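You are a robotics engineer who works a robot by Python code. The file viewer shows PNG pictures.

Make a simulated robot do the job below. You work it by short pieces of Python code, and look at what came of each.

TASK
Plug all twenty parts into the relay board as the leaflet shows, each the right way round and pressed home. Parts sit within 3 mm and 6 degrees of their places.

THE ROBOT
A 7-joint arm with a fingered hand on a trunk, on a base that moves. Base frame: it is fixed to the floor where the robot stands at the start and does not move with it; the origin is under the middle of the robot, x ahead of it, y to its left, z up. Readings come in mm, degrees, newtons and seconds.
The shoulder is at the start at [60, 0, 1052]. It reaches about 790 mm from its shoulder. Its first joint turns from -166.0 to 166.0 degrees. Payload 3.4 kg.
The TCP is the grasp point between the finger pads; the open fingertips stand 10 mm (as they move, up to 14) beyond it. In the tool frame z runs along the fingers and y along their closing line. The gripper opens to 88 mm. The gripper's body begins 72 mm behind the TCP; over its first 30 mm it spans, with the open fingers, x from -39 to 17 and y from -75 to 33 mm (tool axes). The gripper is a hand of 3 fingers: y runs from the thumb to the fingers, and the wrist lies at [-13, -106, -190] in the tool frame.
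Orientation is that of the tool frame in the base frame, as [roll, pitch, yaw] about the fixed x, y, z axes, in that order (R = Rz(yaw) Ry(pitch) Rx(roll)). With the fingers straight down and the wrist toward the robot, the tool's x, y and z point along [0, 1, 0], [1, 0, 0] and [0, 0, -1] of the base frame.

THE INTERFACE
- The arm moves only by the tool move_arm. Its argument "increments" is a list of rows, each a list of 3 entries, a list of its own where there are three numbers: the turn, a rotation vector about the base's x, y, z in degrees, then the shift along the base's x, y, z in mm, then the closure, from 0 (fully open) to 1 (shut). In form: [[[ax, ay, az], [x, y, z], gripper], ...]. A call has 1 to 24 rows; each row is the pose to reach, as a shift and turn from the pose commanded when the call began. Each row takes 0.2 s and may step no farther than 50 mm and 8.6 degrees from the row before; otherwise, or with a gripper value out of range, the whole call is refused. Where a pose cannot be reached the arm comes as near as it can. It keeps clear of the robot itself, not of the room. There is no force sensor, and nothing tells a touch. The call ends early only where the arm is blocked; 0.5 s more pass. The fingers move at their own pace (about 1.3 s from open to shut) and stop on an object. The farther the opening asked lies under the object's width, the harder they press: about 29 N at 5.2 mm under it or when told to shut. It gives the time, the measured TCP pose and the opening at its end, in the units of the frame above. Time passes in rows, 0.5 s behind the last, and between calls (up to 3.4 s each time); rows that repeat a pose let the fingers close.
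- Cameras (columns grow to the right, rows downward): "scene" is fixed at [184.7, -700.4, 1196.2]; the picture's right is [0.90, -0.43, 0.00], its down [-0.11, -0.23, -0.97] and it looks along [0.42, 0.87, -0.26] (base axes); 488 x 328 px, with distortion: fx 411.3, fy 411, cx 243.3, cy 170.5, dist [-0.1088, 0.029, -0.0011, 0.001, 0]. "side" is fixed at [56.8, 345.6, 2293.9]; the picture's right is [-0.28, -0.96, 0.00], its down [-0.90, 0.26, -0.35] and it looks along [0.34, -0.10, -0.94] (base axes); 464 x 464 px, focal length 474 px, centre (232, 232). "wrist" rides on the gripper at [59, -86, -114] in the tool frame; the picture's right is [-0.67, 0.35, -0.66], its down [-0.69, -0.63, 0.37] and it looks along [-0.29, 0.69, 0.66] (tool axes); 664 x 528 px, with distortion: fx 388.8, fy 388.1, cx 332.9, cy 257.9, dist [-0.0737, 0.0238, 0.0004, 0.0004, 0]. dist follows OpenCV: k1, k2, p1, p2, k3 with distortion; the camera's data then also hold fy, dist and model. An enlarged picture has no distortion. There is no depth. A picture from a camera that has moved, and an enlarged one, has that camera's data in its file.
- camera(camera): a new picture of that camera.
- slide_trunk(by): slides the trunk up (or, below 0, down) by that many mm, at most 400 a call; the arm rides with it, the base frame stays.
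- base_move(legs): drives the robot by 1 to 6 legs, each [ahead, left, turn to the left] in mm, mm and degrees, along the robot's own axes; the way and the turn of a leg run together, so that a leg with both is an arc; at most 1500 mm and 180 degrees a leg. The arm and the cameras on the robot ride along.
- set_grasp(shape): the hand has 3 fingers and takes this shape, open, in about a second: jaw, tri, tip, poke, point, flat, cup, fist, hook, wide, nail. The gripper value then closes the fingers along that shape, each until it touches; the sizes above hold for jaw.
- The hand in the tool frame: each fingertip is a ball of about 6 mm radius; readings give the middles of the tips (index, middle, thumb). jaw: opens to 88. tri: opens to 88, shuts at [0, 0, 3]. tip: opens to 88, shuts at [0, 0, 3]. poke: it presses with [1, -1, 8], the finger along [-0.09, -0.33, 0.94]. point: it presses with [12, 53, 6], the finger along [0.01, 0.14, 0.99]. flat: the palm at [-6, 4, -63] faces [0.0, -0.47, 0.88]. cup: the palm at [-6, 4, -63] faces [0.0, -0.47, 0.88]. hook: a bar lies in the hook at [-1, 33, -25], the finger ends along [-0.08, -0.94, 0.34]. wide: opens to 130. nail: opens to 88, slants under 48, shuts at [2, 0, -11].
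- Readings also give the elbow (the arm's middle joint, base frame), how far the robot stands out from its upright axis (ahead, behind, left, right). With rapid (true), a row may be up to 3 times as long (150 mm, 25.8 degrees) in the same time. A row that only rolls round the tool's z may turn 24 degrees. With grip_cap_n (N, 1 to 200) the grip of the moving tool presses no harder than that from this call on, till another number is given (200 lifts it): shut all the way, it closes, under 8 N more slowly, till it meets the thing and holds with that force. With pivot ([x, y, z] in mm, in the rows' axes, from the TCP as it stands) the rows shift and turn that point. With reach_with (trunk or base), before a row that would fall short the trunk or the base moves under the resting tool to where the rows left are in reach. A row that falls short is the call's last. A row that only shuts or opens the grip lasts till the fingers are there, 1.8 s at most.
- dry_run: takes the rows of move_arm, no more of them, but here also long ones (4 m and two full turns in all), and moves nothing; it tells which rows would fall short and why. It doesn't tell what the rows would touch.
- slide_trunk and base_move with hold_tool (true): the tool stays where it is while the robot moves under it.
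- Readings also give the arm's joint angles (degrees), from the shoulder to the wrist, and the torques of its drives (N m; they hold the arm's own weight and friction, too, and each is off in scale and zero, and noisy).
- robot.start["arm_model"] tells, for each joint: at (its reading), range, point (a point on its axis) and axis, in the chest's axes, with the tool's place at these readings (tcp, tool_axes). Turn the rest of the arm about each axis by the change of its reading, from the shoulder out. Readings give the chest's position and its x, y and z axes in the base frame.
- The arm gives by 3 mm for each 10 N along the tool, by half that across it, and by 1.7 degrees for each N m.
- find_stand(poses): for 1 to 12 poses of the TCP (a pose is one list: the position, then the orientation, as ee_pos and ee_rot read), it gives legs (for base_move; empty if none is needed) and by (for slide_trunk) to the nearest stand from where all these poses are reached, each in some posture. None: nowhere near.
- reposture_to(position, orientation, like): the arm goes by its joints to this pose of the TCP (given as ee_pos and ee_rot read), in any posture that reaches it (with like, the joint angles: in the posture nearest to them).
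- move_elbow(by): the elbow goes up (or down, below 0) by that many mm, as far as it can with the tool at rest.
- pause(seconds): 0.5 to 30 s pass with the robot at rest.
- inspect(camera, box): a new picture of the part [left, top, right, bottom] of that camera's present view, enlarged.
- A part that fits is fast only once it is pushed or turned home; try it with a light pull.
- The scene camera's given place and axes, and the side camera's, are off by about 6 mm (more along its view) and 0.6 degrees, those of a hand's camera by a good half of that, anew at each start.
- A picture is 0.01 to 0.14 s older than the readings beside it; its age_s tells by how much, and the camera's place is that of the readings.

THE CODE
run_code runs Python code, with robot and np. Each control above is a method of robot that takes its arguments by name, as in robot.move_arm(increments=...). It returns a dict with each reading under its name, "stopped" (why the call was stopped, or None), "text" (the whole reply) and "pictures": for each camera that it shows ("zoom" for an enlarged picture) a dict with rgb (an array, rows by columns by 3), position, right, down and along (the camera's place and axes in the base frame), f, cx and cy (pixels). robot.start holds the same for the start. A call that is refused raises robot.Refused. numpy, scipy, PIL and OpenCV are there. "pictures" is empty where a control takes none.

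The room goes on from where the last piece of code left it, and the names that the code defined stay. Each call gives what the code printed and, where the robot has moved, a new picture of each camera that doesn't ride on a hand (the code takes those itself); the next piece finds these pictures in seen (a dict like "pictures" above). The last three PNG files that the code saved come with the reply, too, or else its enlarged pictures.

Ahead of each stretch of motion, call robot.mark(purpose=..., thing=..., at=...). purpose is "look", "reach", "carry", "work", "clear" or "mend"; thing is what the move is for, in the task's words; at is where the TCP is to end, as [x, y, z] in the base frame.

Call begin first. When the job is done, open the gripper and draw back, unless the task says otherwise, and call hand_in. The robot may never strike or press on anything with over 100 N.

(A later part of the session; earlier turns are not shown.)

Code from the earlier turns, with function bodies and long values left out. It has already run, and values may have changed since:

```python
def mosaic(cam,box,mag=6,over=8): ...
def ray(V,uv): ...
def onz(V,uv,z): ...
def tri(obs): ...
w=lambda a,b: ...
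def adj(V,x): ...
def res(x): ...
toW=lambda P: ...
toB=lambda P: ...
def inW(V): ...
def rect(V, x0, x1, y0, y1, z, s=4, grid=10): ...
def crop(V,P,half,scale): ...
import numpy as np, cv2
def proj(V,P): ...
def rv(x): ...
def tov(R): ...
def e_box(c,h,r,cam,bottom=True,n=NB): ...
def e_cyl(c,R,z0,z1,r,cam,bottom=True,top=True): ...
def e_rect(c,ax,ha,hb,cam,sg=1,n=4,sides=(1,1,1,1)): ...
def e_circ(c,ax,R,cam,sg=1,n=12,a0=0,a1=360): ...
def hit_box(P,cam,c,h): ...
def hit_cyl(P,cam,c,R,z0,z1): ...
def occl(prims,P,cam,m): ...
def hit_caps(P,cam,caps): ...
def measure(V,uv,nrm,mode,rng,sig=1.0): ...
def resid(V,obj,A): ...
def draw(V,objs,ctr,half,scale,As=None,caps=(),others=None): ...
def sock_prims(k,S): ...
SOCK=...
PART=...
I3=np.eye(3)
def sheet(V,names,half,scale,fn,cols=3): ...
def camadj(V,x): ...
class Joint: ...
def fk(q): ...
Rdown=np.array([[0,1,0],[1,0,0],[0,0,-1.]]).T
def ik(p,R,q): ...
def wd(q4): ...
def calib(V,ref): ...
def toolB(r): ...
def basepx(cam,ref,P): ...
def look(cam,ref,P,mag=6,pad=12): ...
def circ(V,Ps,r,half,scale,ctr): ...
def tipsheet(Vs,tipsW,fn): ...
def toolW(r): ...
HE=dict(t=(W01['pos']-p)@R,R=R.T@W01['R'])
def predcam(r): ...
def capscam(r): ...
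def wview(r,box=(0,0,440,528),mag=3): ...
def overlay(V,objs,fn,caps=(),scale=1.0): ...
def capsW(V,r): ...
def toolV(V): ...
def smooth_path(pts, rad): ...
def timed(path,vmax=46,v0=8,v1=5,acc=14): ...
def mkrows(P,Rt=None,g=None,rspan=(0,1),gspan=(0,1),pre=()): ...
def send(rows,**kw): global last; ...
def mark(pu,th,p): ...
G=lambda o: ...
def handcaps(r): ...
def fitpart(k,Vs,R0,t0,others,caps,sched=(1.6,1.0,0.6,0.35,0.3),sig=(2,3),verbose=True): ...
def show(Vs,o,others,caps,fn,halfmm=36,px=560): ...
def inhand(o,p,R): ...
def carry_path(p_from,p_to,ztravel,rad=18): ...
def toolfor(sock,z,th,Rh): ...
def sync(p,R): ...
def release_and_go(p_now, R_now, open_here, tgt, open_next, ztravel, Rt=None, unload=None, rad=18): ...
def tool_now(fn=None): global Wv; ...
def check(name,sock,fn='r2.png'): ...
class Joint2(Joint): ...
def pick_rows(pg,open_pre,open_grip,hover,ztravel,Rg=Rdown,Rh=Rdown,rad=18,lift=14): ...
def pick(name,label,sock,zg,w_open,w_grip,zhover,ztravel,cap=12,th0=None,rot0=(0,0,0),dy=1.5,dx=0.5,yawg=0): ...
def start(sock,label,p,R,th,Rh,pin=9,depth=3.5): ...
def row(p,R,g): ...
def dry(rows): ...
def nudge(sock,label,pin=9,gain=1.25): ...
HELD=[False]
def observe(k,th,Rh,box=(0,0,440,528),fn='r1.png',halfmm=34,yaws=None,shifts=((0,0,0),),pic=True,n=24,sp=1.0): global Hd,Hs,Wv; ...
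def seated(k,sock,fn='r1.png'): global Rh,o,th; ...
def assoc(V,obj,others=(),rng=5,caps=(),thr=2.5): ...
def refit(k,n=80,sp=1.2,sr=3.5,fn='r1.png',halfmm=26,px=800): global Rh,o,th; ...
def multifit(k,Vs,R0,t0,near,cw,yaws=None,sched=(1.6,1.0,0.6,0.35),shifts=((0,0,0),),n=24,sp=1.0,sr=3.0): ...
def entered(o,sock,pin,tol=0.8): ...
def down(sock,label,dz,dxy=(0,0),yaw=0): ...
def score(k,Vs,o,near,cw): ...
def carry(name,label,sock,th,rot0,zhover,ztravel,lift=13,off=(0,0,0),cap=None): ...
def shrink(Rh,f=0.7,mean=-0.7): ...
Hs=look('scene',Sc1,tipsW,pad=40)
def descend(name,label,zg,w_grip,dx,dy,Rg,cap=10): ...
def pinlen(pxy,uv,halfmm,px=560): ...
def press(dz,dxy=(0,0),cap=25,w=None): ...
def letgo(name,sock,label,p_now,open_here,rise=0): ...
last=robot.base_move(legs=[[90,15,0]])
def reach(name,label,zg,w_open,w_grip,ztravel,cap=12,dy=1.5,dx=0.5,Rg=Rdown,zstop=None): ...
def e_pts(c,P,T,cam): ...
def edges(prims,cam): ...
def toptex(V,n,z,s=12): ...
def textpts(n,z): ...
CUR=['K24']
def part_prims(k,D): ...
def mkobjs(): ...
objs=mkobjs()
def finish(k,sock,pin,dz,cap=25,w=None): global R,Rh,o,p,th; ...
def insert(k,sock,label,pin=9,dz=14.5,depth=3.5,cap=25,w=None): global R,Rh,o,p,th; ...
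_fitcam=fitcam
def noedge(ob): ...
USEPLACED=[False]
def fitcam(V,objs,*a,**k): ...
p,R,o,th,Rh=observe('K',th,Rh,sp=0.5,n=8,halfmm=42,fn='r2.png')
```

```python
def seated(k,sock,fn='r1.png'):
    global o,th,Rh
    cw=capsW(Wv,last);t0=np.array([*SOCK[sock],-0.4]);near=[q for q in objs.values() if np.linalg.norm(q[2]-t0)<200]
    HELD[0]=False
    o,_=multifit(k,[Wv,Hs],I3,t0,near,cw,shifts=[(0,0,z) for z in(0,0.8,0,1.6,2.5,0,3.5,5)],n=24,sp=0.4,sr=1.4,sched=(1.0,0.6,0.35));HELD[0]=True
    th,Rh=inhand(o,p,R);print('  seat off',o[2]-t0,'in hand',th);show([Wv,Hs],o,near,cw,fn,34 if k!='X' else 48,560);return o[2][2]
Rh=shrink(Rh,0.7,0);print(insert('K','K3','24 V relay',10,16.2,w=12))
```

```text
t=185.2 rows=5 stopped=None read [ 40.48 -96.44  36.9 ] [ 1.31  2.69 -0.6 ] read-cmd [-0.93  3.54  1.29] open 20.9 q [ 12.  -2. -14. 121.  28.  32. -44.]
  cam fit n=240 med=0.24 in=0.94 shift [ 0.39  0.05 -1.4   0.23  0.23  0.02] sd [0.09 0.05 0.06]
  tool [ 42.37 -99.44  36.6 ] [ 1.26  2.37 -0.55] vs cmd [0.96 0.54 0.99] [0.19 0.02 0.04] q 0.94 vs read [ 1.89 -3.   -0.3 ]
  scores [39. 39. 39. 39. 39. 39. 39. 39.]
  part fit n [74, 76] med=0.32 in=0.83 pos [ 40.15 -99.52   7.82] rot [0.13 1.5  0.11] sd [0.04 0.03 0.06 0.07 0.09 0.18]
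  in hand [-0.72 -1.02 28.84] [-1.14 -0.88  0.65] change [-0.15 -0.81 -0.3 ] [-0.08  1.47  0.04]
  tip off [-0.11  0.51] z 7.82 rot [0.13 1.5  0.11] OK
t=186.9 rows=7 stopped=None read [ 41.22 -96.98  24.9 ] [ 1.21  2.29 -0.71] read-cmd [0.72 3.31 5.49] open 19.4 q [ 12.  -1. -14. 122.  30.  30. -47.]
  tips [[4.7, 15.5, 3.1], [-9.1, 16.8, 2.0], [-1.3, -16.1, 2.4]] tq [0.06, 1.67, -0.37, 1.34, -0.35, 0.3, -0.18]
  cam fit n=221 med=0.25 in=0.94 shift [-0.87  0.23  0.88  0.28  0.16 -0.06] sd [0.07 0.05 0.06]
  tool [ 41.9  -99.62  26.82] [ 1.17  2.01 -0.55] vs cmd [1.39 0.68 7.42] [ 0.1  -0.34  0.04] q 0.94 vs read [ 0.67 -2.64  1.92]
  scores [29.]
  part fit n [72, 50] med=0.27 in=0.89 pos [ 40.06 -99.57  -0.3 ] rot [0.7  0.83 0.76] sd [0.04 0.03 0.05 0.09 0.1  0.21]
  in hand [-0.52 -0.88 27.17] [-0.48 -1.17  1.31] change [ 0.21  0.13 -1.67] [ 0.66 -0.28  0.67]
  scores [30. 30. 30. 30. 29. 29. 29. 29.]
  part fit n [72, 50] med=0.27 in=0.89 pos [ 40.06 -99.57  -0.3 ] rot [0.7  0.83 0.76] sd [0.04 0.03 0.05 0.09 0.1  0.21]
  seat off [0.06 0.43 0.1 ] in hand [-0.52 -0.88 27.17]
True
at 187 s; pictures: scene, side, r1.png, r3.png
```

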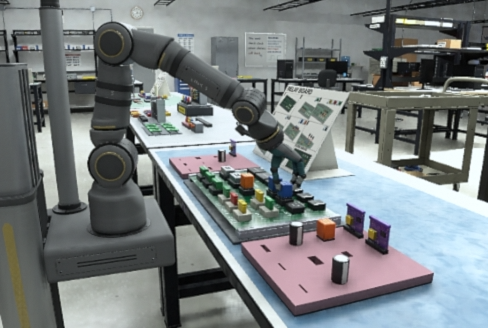

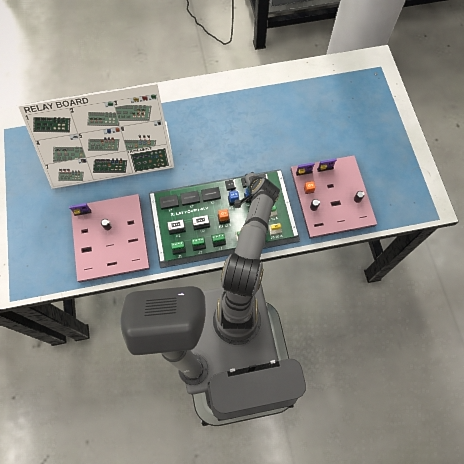

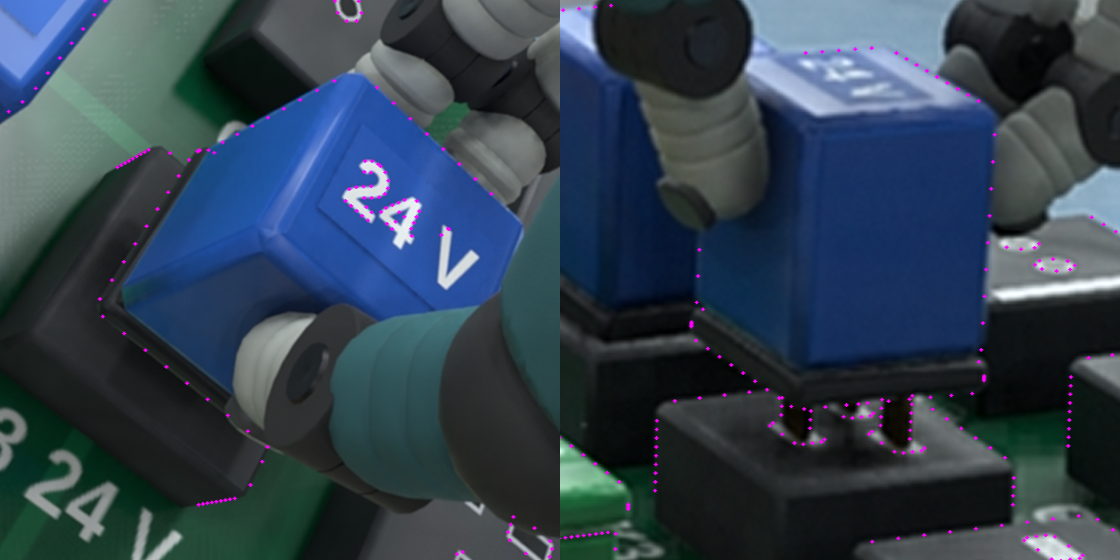

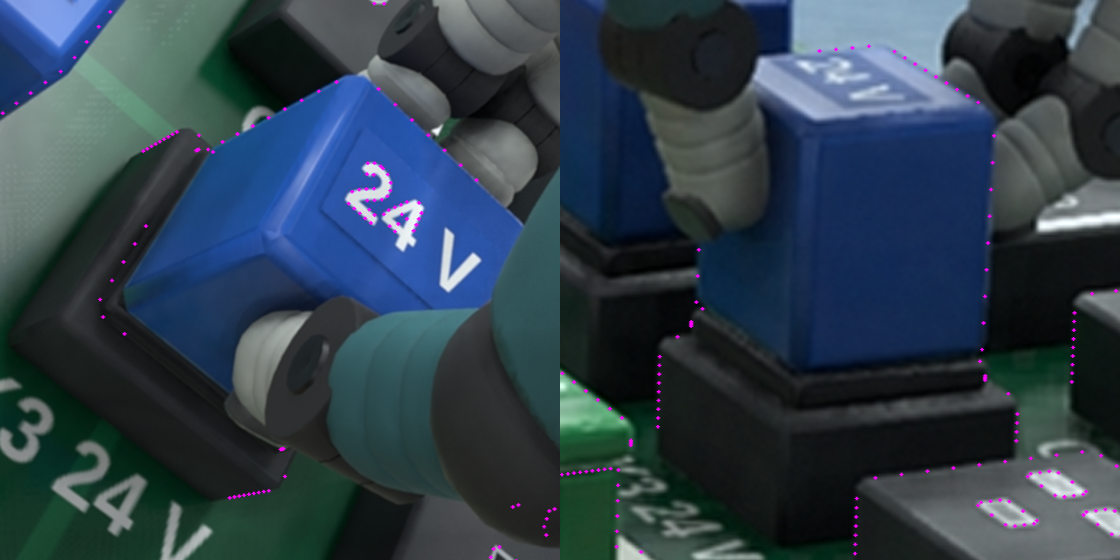

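```python
letgo('K24R','K3','24 V relay',p,37)
reach('K12R','12 V relay for K4',29.3,37,18,57,dy=2.0,dx=0,cap=10,Rg=rv([0,0,0])@Rdown)
assert last['opening']>18.5
th,Rh=carry('K12R','12 V relay','K4',(-1.5,-1.2,28.5),(-1.2,-1,0),15,54,lift=14,off=(0.8,0,-0.5),cap=8)
CUR[0]='K12';p,R,o,th,Rh=observe('K',th,Rh,sp=1.0,halfmm=42)
```

```text
t=188.6 rows=3 stopped=None read [ 43.26 -96.2   24.7 ] [ 1.21  2.69 -0.6 ] read-cmd [ 1.37  3.41 -1.82] open 37.1 q [ 12.  -1. -14. 122.  30.  31. -46.]
t=192.2 rows=11 stopped=None read [  33.47 -294.65    6.2 ] [0.3  0.5  0.07] read-cmd [ 0.97  3.35 -2.77] open 24.1 q [ 34.  25. -21.  95.  52.  49. -82.]
  tips [[5.0, 16.3, 2.8], [-9.4, 18.2, 3.3], [0.1, -17.3, 1.8]]
t=194.7 rows=9 stopped=None read [  43.37 -150.49   42.3 ] [ 1.4   1.4  -0.31] read-cmd [ 0.88  3.61 -0.7 ] open 20.7 q [ 17.   3. -18. 115.  36.  38. -58.]
  tips [[5.5, 16.4, 4.4], [-9.5, 16.9, 2.7], [0.5, -18.0, 3.5]]
  cam fit n=209 med=0.22 in=0.94 shift [-1.36 -0.84 -0.73  0.36  0.02  0.02] sd [0.09 0.07 0.08]
  tool [  43.56 -153.78   42.43] [ 1.53  1.13 -0.11] vs cmd [ 1.06  0.32 -0.57] [ 0.33  0.13 -0.11] q 0.94 vs read [ 0.18 -3.29  0.13]
  scores [34. 34. 34. 34. 34. 34. 34. 34.]
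  part fit n [52, 100] med=0.37 in=0.81 pos [  41.49 -155.46   14.82] rot [1.41 1.27 2.11] sd [0.04 0.02 0.05 0.07 0.08 0.2 ]
  in hand [-2.42 -1.52 27.59] [-0.15  0.17  2.22] change [-0.92 -0.32 -0.91] [1.03 1.19 2.22]
at 195 s; pictures: scene, side, r1.png
```

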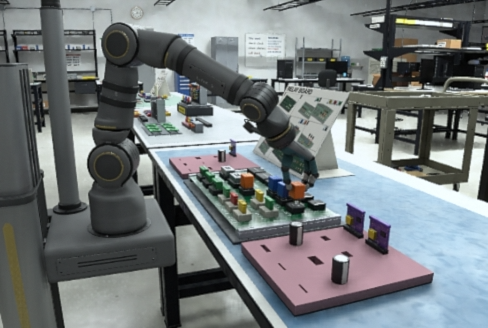

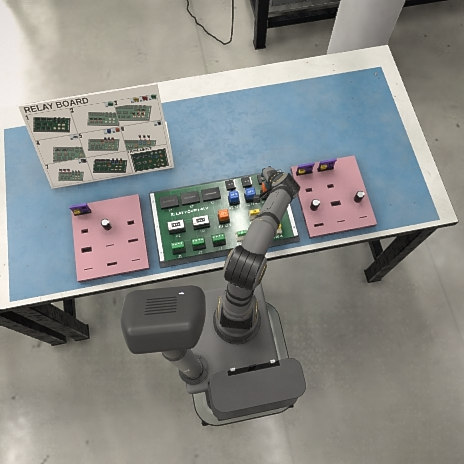

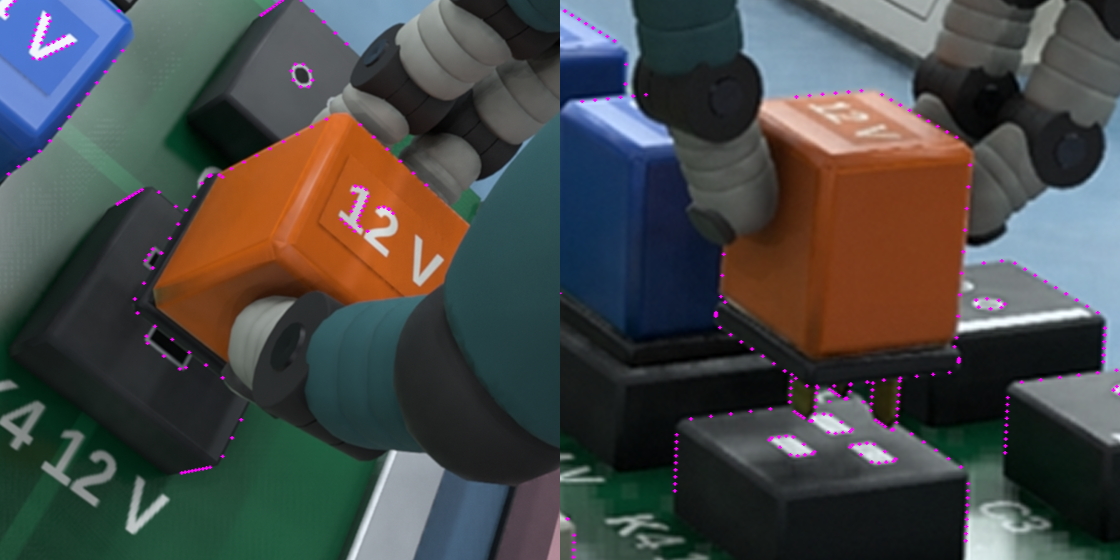

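```python
Rh=shrink(Rh,0.7,0.5);print(insert('K','K4','12 V relay',10,16.0,w=12))
```

```text
t=196.2 rows=6 stopped=None read [  40.49 -149.63   33.5 ] [-0.   -0.3  -1.63] read-cmd [-1.02  3.06 -0.6 ] open 20.3 q [ 17.   2. -17. 118.  38.  33. -60.]
  cam fit n=204 med=0.23 in=0.95 shift [-0.57 -0.09  0.98  0.21  0.12  0.02] sd [0.07 0.06 0.07]
  tool [  41.24 -152.59   35.41] [ 0.01 -0.53 -1.55] vs cmd [-0.26  0.1   1.31] [-0.15 -0.35  0.15] q 0.95 vs read [ 0.75 -2.96  1.91]
  scores [31. 31. 30. 30. 30. 30. 30. 30.]
  part fit n [54, 73] med=0.29 in=0.86 pos [  39.83 -154.55    7.99] rot [0.31 0.1  0.08] sd [0.04 0.03 0.05 0.08 0.1  0.23]
  in hand [-2.01 -1.62 27.41] [0.3  0.63 1.63] change [ 0.41 -0.1  -0.18] [ 0.44  0.47 -0.08]
  tip off [-0.19  0.5 ] z 7.99 rot [0.31 0.1  0.08] OK
t=198.1 rows=6 stopped=None read [  40.95 -149.09   24.2 ] [-0.11 -0.7  -1.53] read-cmd [-0.3   3.71  6.1 ] open 19.2 q [ 17.   3. -17. 119.  41.  31. -63.]
  tips [[2.3, 15.4, 2.9], [-9.8, 16.3, 2.9], [-1.0, -16.7, 2.7]] tq [1.09, 1.48, -1.34, 0.65, -0.54, -0.15, -0.23]
  cam fit n=192 med=0.25 in=0.95 shift [-0.33  0.45  0.22  0.17  0.02 -0.02] sd [0.06 0.06 0.06]
  tool [  41.78 -151.41   25.17] [-0.08 -0.82 -1.41] vs cmd [0.53 1.39 7.07] [-0.24 -0.65  0.29] q 0.95 vs read [ 0.83 -2.32  0.97]
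  scores [-2.]
  part fit n [26, 38] med=0.38 in=0.88 pos [  40.82 -153.03   -1.26] rot [ 1.94 -0.13  1.45] sd [0.05 0.04 0.07 0.15 0.15 0.3 ]
  in hand [-1.61 -1.29 26.42] [2.03 0.71 2.85] change [ 0.4   0.32 -0.99] [1.73 0.1  1.21]
  scores [20. 20. 20. 20. 20. 20. 20. 20.]
  part fit n [47, 54] med=0.32 in=0.83 pos [  39.81 -155.05   -0.33] rot [ 0.23  0.03 -0.15] sd [0.04 0.03 0.05 0.08 0.12 0.25]
  seat off [-0.19 -0.05  0.07] in hand [-3.65 -2.24 25.48]
True
at 198 s; pictures: scene, side, r1.png, r3.png
```

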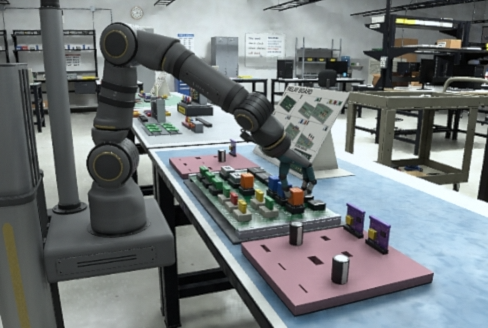

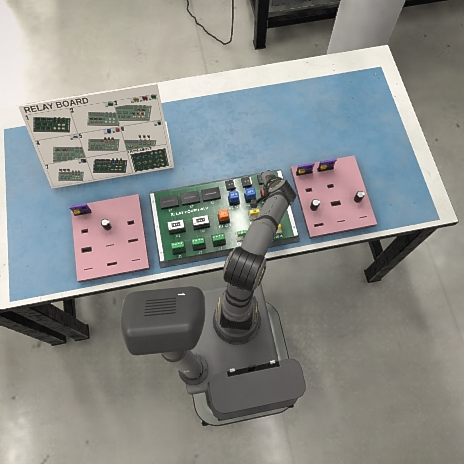

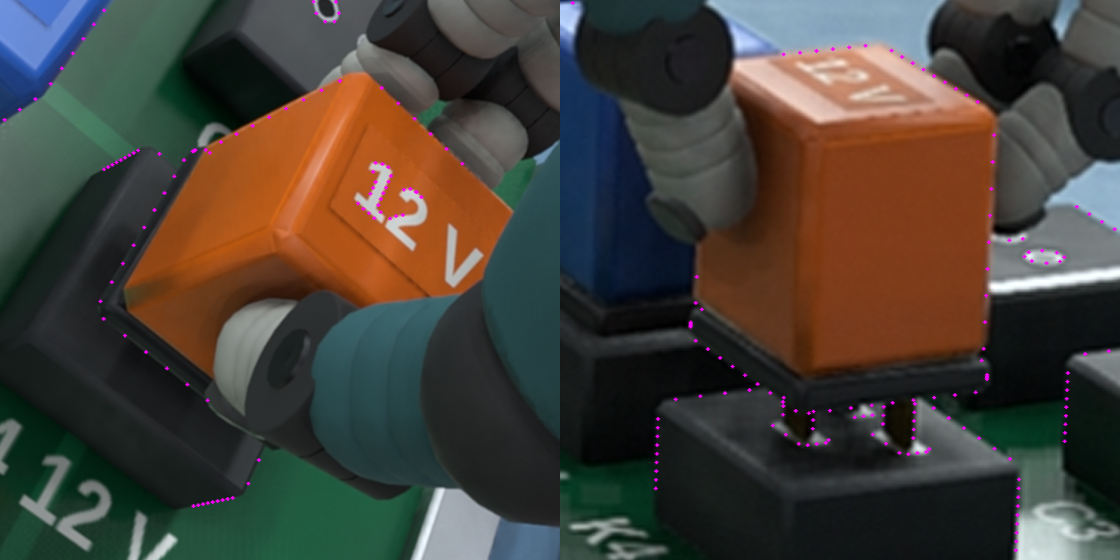

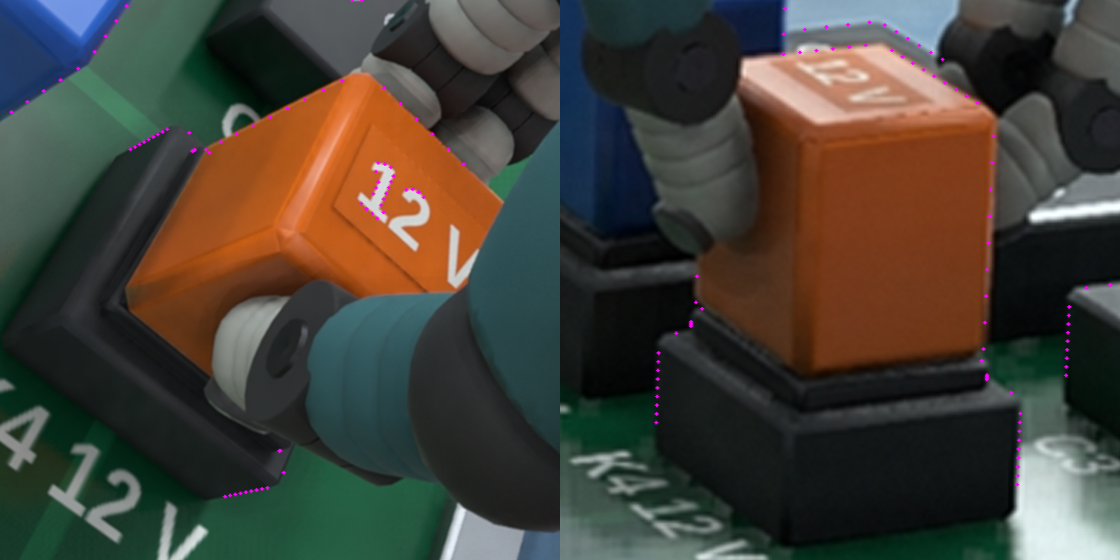

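```python
CUR[0]=None
letgo('K12R','K4','12 V relay',p,37)
reach('C_L','capacitor for C1',33.5,38,17,58,dy=0.3,dx=0,cap=10,Rg=rv([0,0,0])@Rdown)
CUR[0]='K12';HELD[0]=False;check('K12R','K4');HELD[0]=True;CUR[0]=None
assert last['opening']>17.5
th,Rh=carry('C_L','capacitor','C1',(-1.8,-0.8,32),(-0.8,0,0),15,62,lift=14,off=(0,0.5,0),cap=8)
p,R,o,th,Rh=observe('C',th,Rh,sp=1.2,halfmm=44)
```

```text
t=199.7 rows=3 stopped=None read [  42.45 -149.06   23.  ] [-0.   -0.2  -1.53] read-cmd [ 0.67  2.35 -1.87] open 37.8 q [ 17.   3. -17. 119.  40.  31. -62.]
t=204.9 rows=18 stopped=None read [ 33.16 377.05  12.8 ] [-0.4   0.3  -0.13] read-cmd [ 0.66  1.75 -0.37] open 20.6 q [-16.  33.  47.  92. -66.  60.  88.]
  tips [[4.4, 16.8, 4.4], [-8.9, 15.4, 3.1], [0.4, -16.7, 2.1]]
  part fit n [63, 125] med=0.20 in=0.85 pos [  39.76 -155.14   -0.3 ] rot [0.07 0.25 0.09] sd [0.05 0.04 0.05 0.18 0.17 0.32]
  K12R in K4: off [-0.24 -0.14 -0.06] [0.07 0.25 0.09]
t=208.3 rows=15 stopped=None read [ 97.32 -40.41  44.8 ] [ 0.2  -0.1  -0.03] read-cmd [ 0.52  2.73 -2.22] open 21.0 q [ 33.   3.  21. 115.  15.  27. -24.]
  tips [[4.3, 15.7, 3.5], [-9.7, 13.8, 2.9], [0.9, -17.5, 1.5]]
  cam fit n=177 med=0.41 in=0.82 shift [ 0.29 -0.15  1.16  0.01 -0.27 -0.09] sd [0.34 0.08 0.14]
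  tool [ 98.18 -43.09  46.14] [0.31 0.1  0.13] vs cmd [ 1.38  0.05 -0.88] [-0.49  0.1   0.13] q 0.82 vs read [ 0.86 -2.68  1.34]
  scores [41. 41. 41. 41. 41. 41. 41. 41.]
  part fit n [50, 82] med=0.30 in=0.90 pos [ 97.26 -41.7   13.76] rot [ 1.73 -0.21 -3.43] sd [0.04 0.03 0.05 0.08 0.1  0.32]
  in hand [ 1.21 -0.86 32.39] [ 1.42 -0.33 -3.56] change [ 3.01 -0.06  0.39] [ 2.22 -0.35 -3.56]
at 208 s; pictures: scene, side, r2.png, r1.png
```

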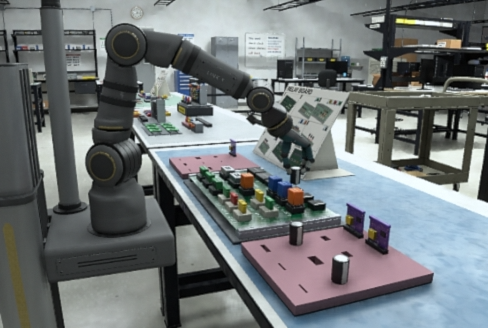

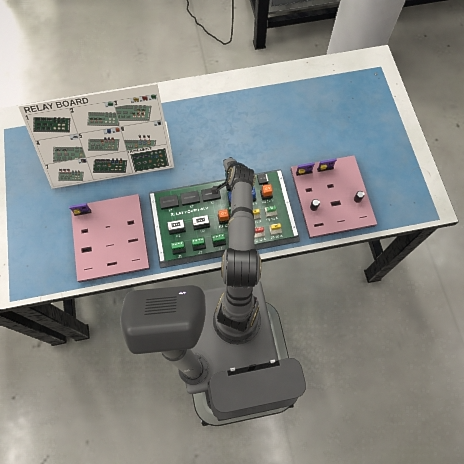

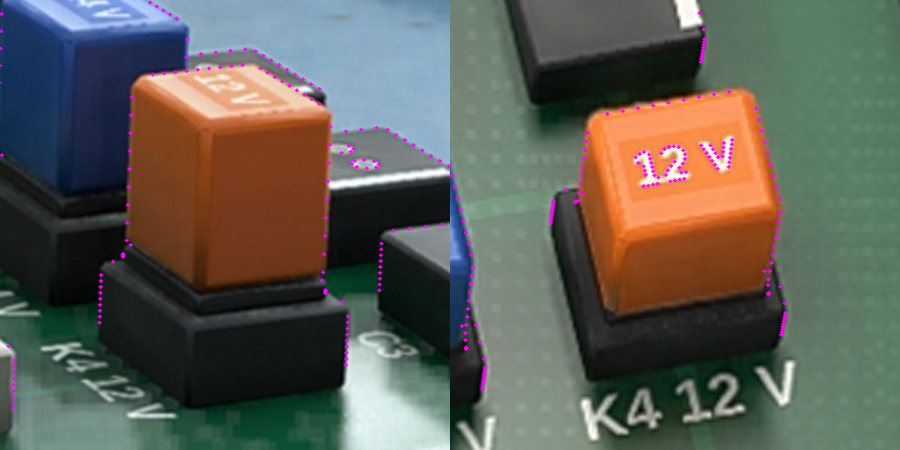

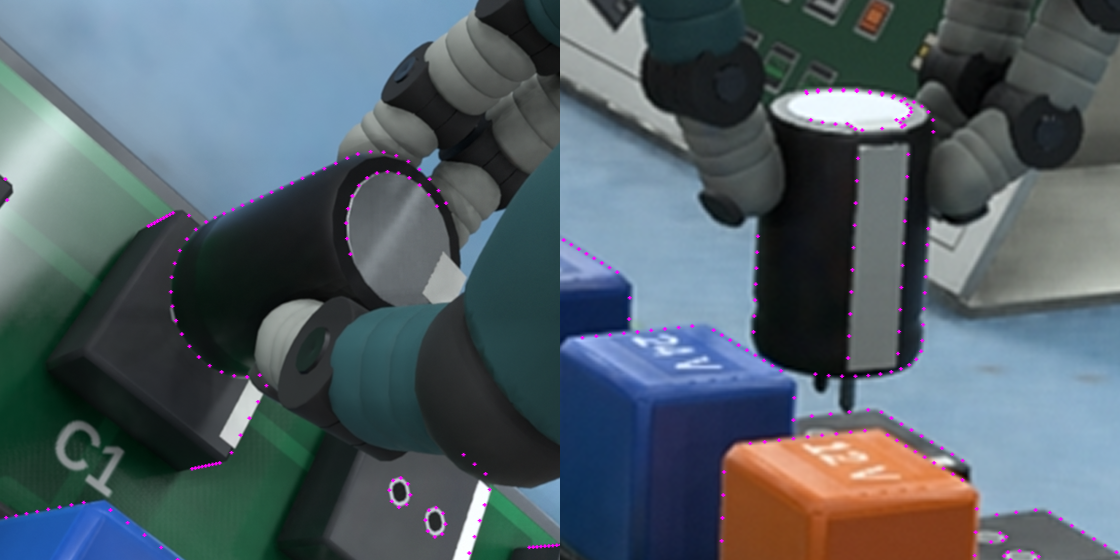

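```python
pinlen((0,-5),(847,412),44);pinlen((0,5),(821,393),44)
overlay(Wv,objs,'r1.png',capsW(Wv,last),0.7)
```

```text
7 [847.32 404.1 ] (847, 412)
8 [847.02 410.12] (847, 412)
9 [846.72 416.14] (847, 412)
10 [846.42 422.15] (847, 412)
11 [846.13 428.16] (847, 412)
12 [845.83 434.17] (847, 412)
7 [821.62 384.43] (821, 393)
8 [821.33 390.4 ] (821, 393)
9 [821.05 396.37] (821, 393)
10 [820.76 402.34] (821, 393)
11 [820.47 408.3 ] (821, 393)
12 [820.18 414.26] (821, 393)
at 208 s; pictures: r1.png
```

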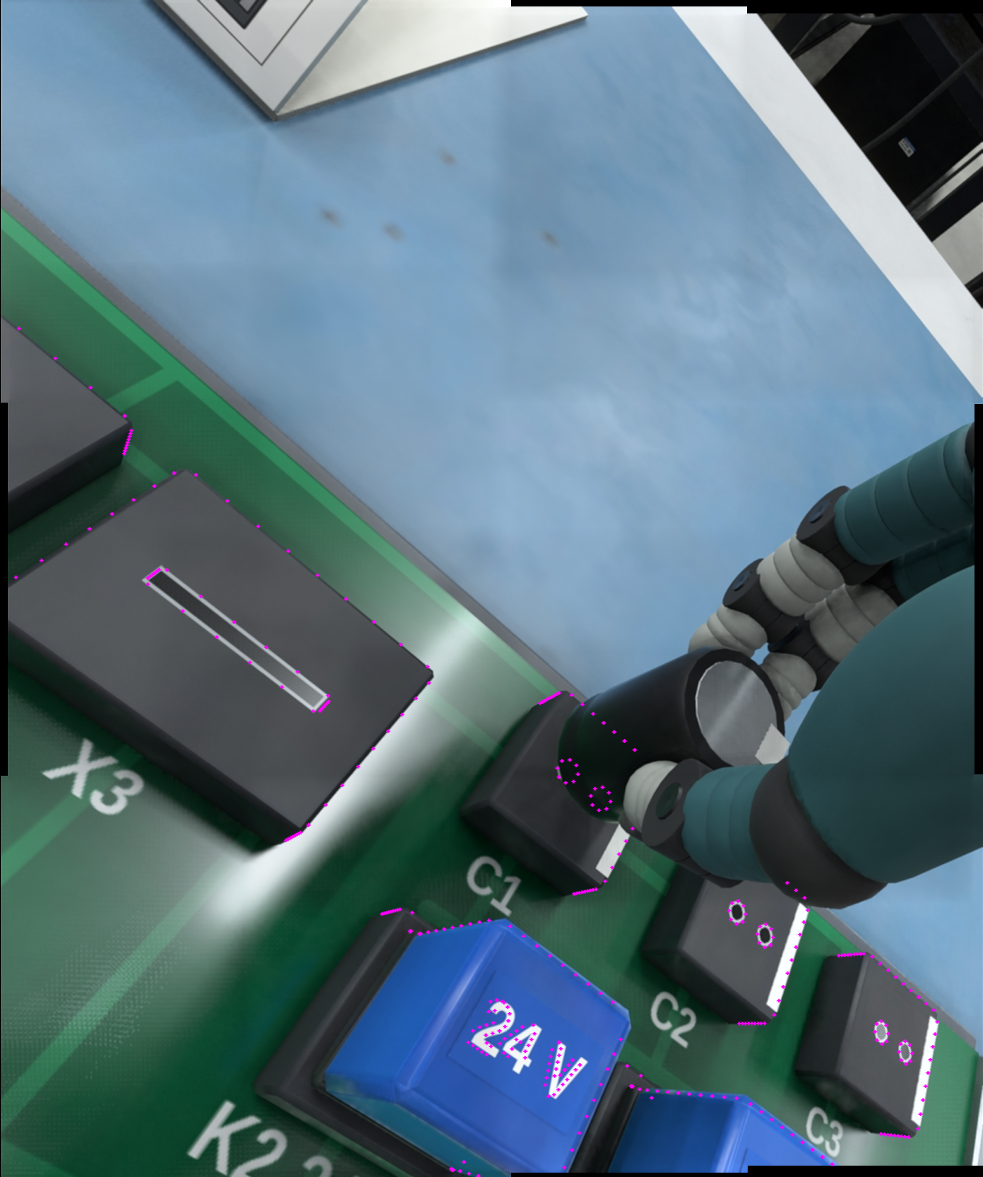

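```python
_sp=sock_prims
def sock_prims(k,S):
    out=_sp(k,S)
    if k=='X': out[1]=('rect',(0,0.5,0),2,S['xx'],S['xy'],dict(n=8,mode=1))
    if k=='C':
        out[0]=out[0][:-1]+(dict(bottom=False),);out.append(('rect',(0,-13.8,0),2,13.3,1.85,dict(n=6,mode=1,sides=(1,1,0,1))))
    return out
objs=mkobjs()
HE['R']=HE['R']@rv([0.18,0.07,-0.04])
p,R,o,th,Rh=observe('C',th,Rh,sp=0.4,n=6,halfmm=44,fn='r2.png')
overlay(Wv,objs,'r1.png',capsW(Wv,last),0.7)
```

```text
cam fit n=220 med=0.46 in=0.81 shift [-2.63 -0.73  0.52  0.57  0.21  0.43] sd [0.25 0.07 0.11]
  tool [ 96.78 -43.41  46.53] [ 0.56 -0.75 -0.02] vs cmd [-0.02 -0.27 -0.49] [-0.24 -0.75 -0.03] q 0.81 vs read [-0.54 -3.    1.73]
  scores [40. 40. 40. 40. 40. 40. 40. 40.]
  part fit n [50, 82] med=0.41 in=0.89 pos [ 97.18 -41.91  13.81] rot [ 2.08 -0.87 -2.55] sd [0.04 0.02 0.05 0.08 0.1  0.35]
  in hand [ 1.18 -0.04 32.73] [ 1.5  -0.13 -2.54] change [-0.03  0.82  0.34] [0.08 0.18 1.02]
at 208 s; pictures: r2.png, r1.png
```

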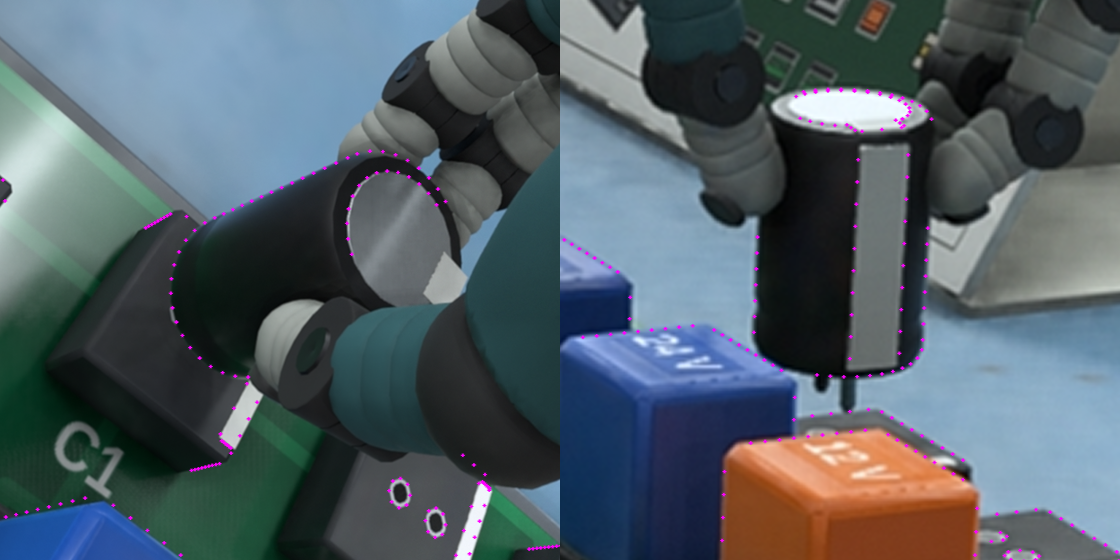

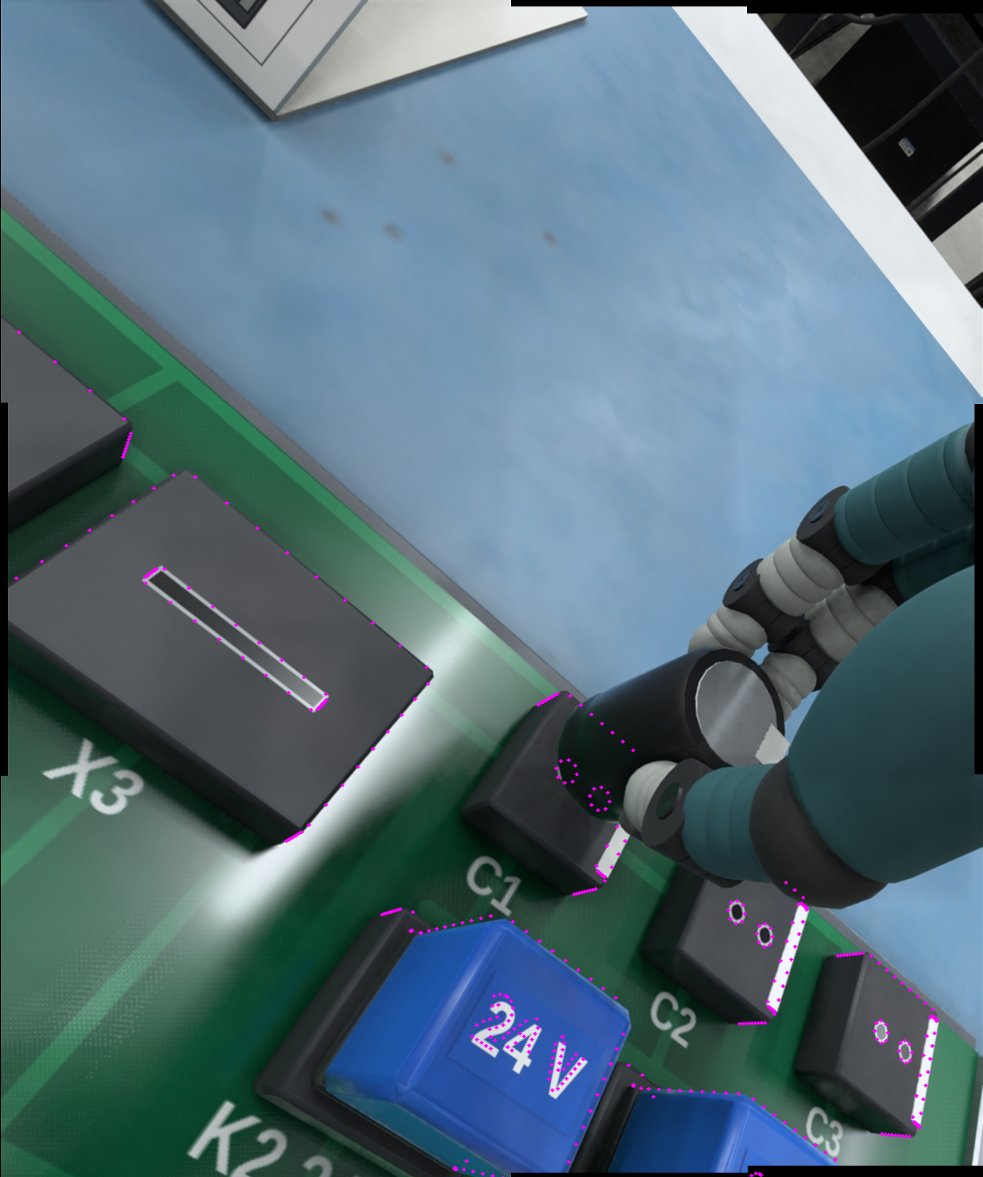

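```python
def fitcam(V,objs,*a,**k):
    k['verbose']=True;k['sig']=(3,0.025)
    return _fitcam(V,{n:(noedge(q) if (n in PART and q[2][2]>-5 and not USEPLACED[0]) else q) for n,q in objs.items()},*a,**k)
p,R,o,th,Rh=observe('C',th,Rh,sp=0.4,n=6,halfmm=44,fn='r2.png')
overlay(Wv,objs,'r1.png',capsW(Wv,last),0.7)
```

```text
cam fit n=218 med=0.50 in=0.75 shift [-0.67  0.22  0.58 -0.   -0.01  0.01] sd [0.04 0.04 0.04]
  tool [ 97.45 -43.17  45.96] [ 0.21 -0.1  -0.04] vs cmd [ 0.65 -0.03 -1.06] [-0.59 -0.1  -0.04] q 0.75 vs read [ 0.13 -2.76  1.16]
  scores [42. 42. 42. 42. 42. 42. 42. 42.]
  part fit n [50, 82] med=0.33 in=0.91 pos [ 97.22 -41.73  13.72] rot [ 1.65 -0.48 -2.83] sd [0.04 0.02 0.05 0.08 0.1  0.33]
  in hand [ 1.33 -0.28 32.24] [ 1.43 -0.39 -2.8 ] change [ 0.15 -0.25 -0.49] [-0.07 -0.25 -0.26]
at 208 s; pictures: r2.png, r1.png
```

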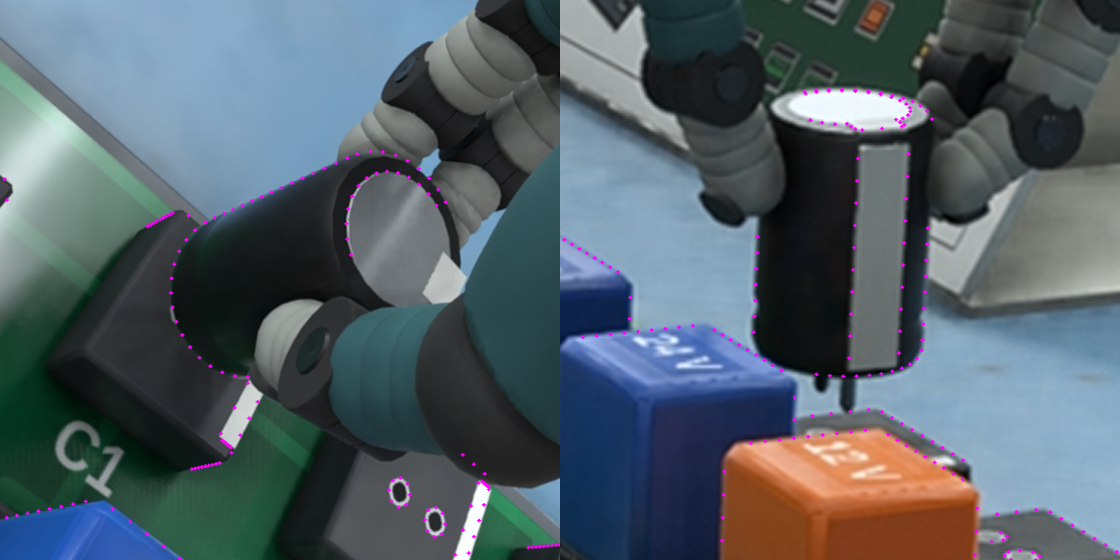

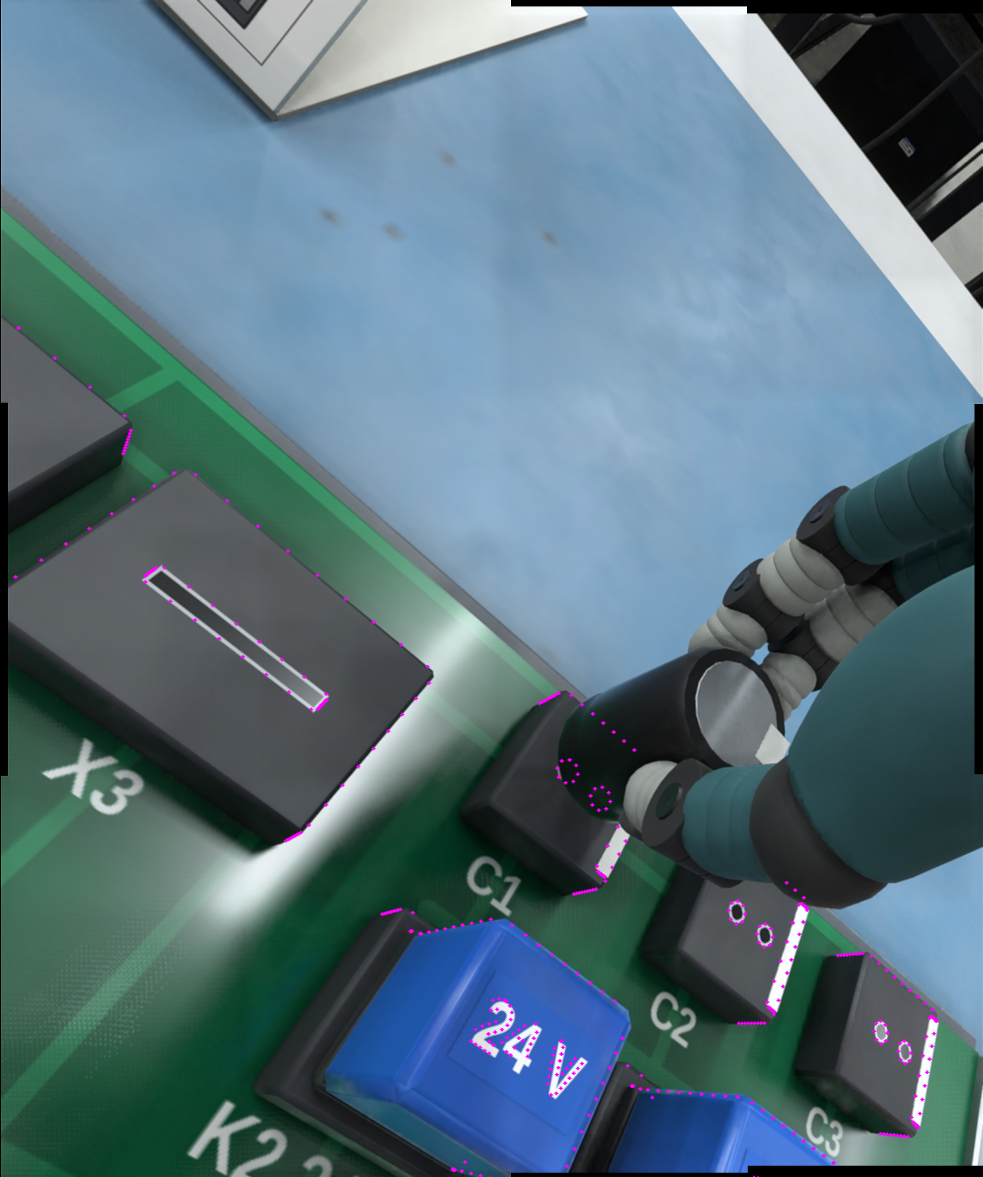

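```python
def fitcam(V,objs,*a,**k):
    k['verbose']=True;k['sig']=(3,0.05)
    return _fitcam(V,{n:(noedge(q) if (n in PART and q[2][2]>-5 and not USEPLACED[0]) else q) for n,q in objs.items()},*a,**k)
start('C1','capacitor',p,R,th,Rh,8.5,3.5)
p,R,o,th,Rh=observe('C',th,Rh,shifts=((0,0,0),(0,0,2)),halfmm=40);entered(o,'C1',8.5)
```

```text
t=210.1 rows=6 stopped=None read [ 93.91 -41.61  37.  ] [-1.11  0.57  2.76] read-cmd [-2.63  3.89 -0.26] open 20.4 q [ 33.   4.  21. 115.  16.  27. -29.]
  cam fit n=213 med=0.62 in=0.76 shift [ 0.96 -0.05  0.55 -0.01  0.01  0.01] sd [0.07 0.05 0.05]
  tool [ 95.66 -44.68  38.16] [-1.11  0.57  2.75] vs cmd [-0.89  0.82  0.89] [ 0.32  0.19 -0.05] q 0.76 vs read [ 1.75 -3.08  1.16]
  scores [35. 35. 35. 35. 35. 35. 35. 35.]
  part fit n [51, 70] med=0.22 in=0.87 pos [ 95.82 -44.59   6.35] rot [-0.2  -1.75  1.19] sd [0.04 0.03 0.05 0.08 0.11 0.33]
  in hand [ 0.7  0.5 31.8] [ 0.86 -2.33 -1.58] change [-0.63  0.79 -0.45] [-0.62 -1.94  1.19]
  tip off [0.08 0.39] z 6.35 rot [-0.2  -1.75  1.19] OK
at 210 s; pictures: scene, side, r1.png
```

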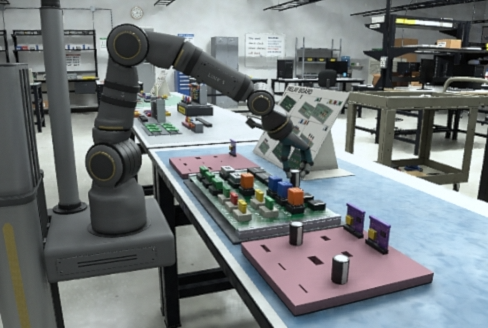

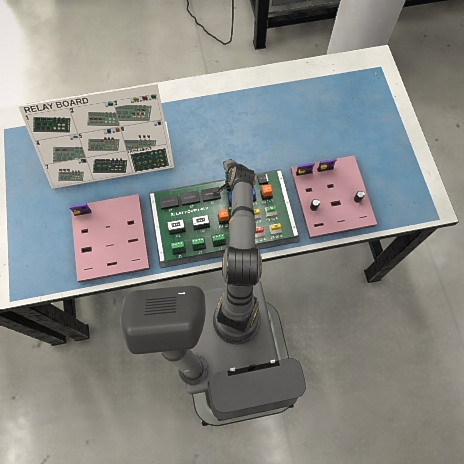

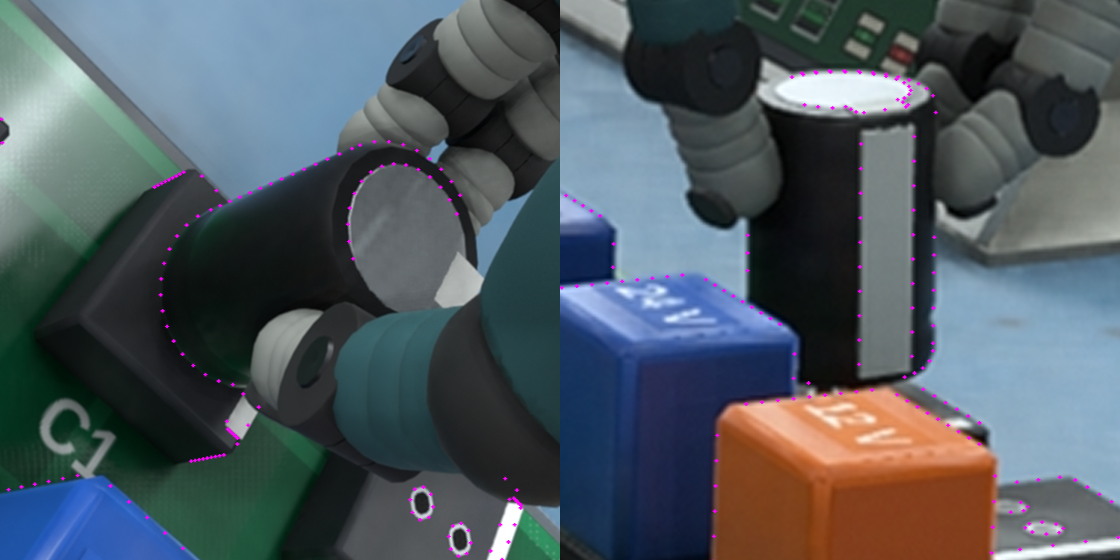

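```python
print(finish('C','C1',8.5,14.6,cap=22,w=12))
```

```text
t=211.7 rows=6 stopped=None read [ 96.45 -43.1   29.2 ] [-1.21  0.47  2.66] read-cmd [-0.8   2.92  6.54] open 19.2 q [ 33.   5.  21. 115.  16.  25. -29.]
  tips [[6.4, 14.6, 2.6], [-10.9, 12.9, 2.3], [-0.3, -16.1, 1.5]] tq [-0.36, 0.27, -0.13, 0.31, -0.26, 0.53, -0.2]
  cam fit n=200 med=0.47 in=0.72 shift [-0.78  0.18  0.61  0.02 -0.03  0.  ] sd [0.06 0.05 0.05]
  tool [ 96.48 -45.83  30.38] [-1.19  0.47  2.69] vs cmd [-0.77  0.19  7.72] [ 0.25  0.09 -0.11] q 0.72 vs read [ 0.03 -2.73  1.18]
  scores [29.]
  part fit n [49, 56] med=0.25 in=0.92 pos [ 96.12 -44.98  -0.37] rot [-0.07 -0.18  0.55] sd [0.05 0.03 0.06 0.08 0.13 0.38]
  in hand [ 1.49 -0.05 30.73] [ 1.11 -0.66 -2.14] change [ 0.79 -0.55 -1.07] [ 0.28  1.67 -0.54]
  scores [29. 29. 29. 29. 29. 29. 29. 29.]
  part fit n [49, 56] med=0.25 in=0.92 pos [ 96.12 -44.98  -0.37] rot [-0.07 -0.18  0.55] sd [0.05 0.03 0.06 0.08 0.13 0.38]
  seat off [0.12 0.02 0.03] in hand [ 1.49 -0.05 30.73]
True
at 212 s; pictures: scene, side, r3.png
```

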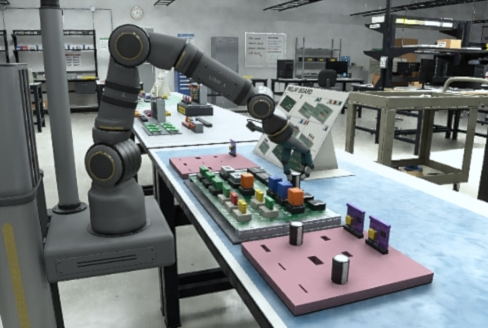

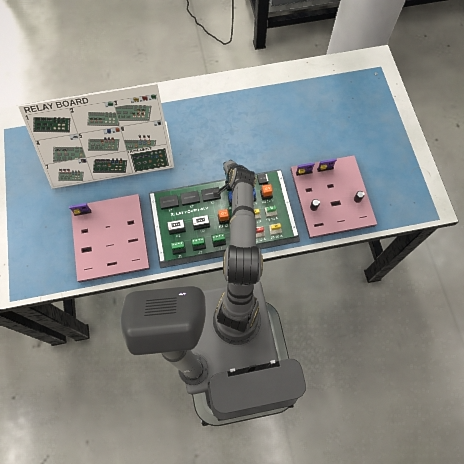

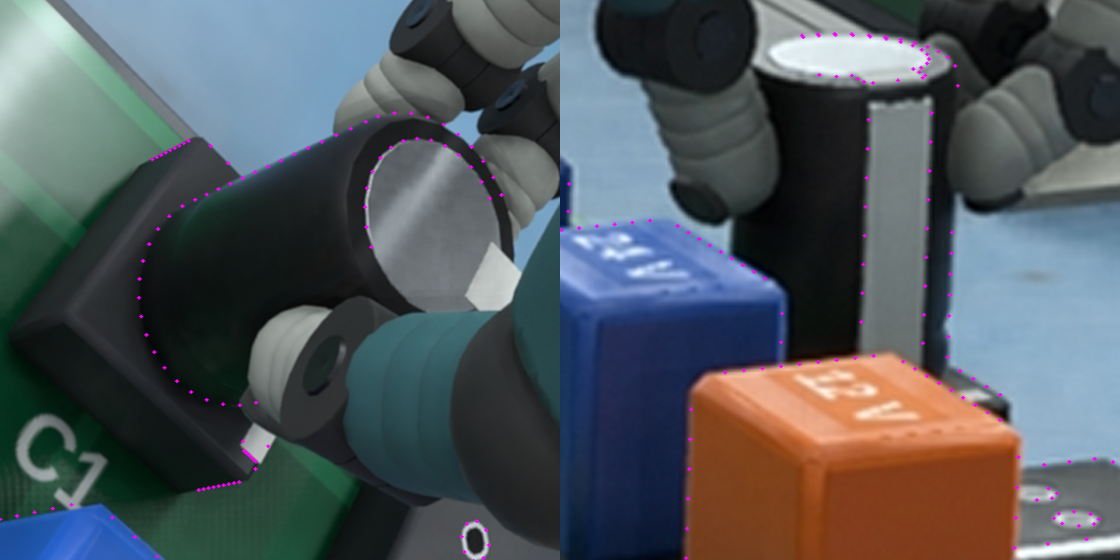

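```python
letgo('C_L','C1','capacitor',p,38)
reach('C_R1','capacitor for C2',33,38,17,68,dy=1.8,dx=0,cap=10,Rg=rv([0,0,0])@Rdown)
assert last['opening']>17.5
th,Rh=carry('C_R1','capacitor','C2',(-0.5,-0.3,32),(0.5,-0.8,-1),14,85,lift=14,off=(0,0,0),cap=8)
p,R,o,th,Rh=observe('C',th,Rh,sp=1.4,halfmm=44)
```

```text
t=213.1 rows=3 stopped=None read [ 95.91 -42.64  29.2 ] [-1.12  0.77  2.76] read-cmd [-0.57  3.19 -0.88] open 36.1 q [ 33.   5.  21. 116.  16.  26. -29.]
t=217.2 rows=13 stopped=None read [ -34.77 -294.64   11.  ] [0.2  0.4  0.17] read-cmd [-2.27  3.56 -1.67] open 22.3 q [ 64.  16.   6. 106.  42.  47. -85.]
  tips [[5.7, 15.2, 2.4], [-10.2, 15.3, 2.7], [0.7, -18.0, 2.5]]
t=220.0 rows=12 stopped=None read [ 95.79 -95.44  44.  ] [0.09 1.1  0.87] read-cmd [-0.95  3.77 -1.99] open 19.1 q [ 39.   7.  18. 110.  21.  32. -37.]
  tips [[4.8, 13.5, 4.0], [-9.2, 16.8, 2.8], [0.2, -18.0, 2.9]]
  cam fit n=166 med=0.45 in=0.73 shift [-0.82  0.54  1.41 -0.03  0.04 -0.01] sd [0.07 0.05 0.05]
  tool [ 95.76 -98.03  46.07] [0.05 1.09 0.84] vs cmd [-0.98  1.19  0.08] [ 0.55  0.29 -0.16] q 0.73 vs read [-0.03 -2.58  2.07]
  scores [41. 41. 41. 41. 41. 41. 41. 41.]
  part fit n [45, 89] med=0.34 in=0.93 pos [  96.12 -101.89   13.98] rot [-0.45 -2.53  1.77] sd [0.04 0.02 0.04 0.08 0.1  0.32]
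  in hand [-3.9   0.92 32.07] [-0.54 -3.62  0.92] change [-3.4   1.22  0.07] [-1.08 -2.82  1.9 ]
at 220 s; pictures: scene, side, r1.png
```

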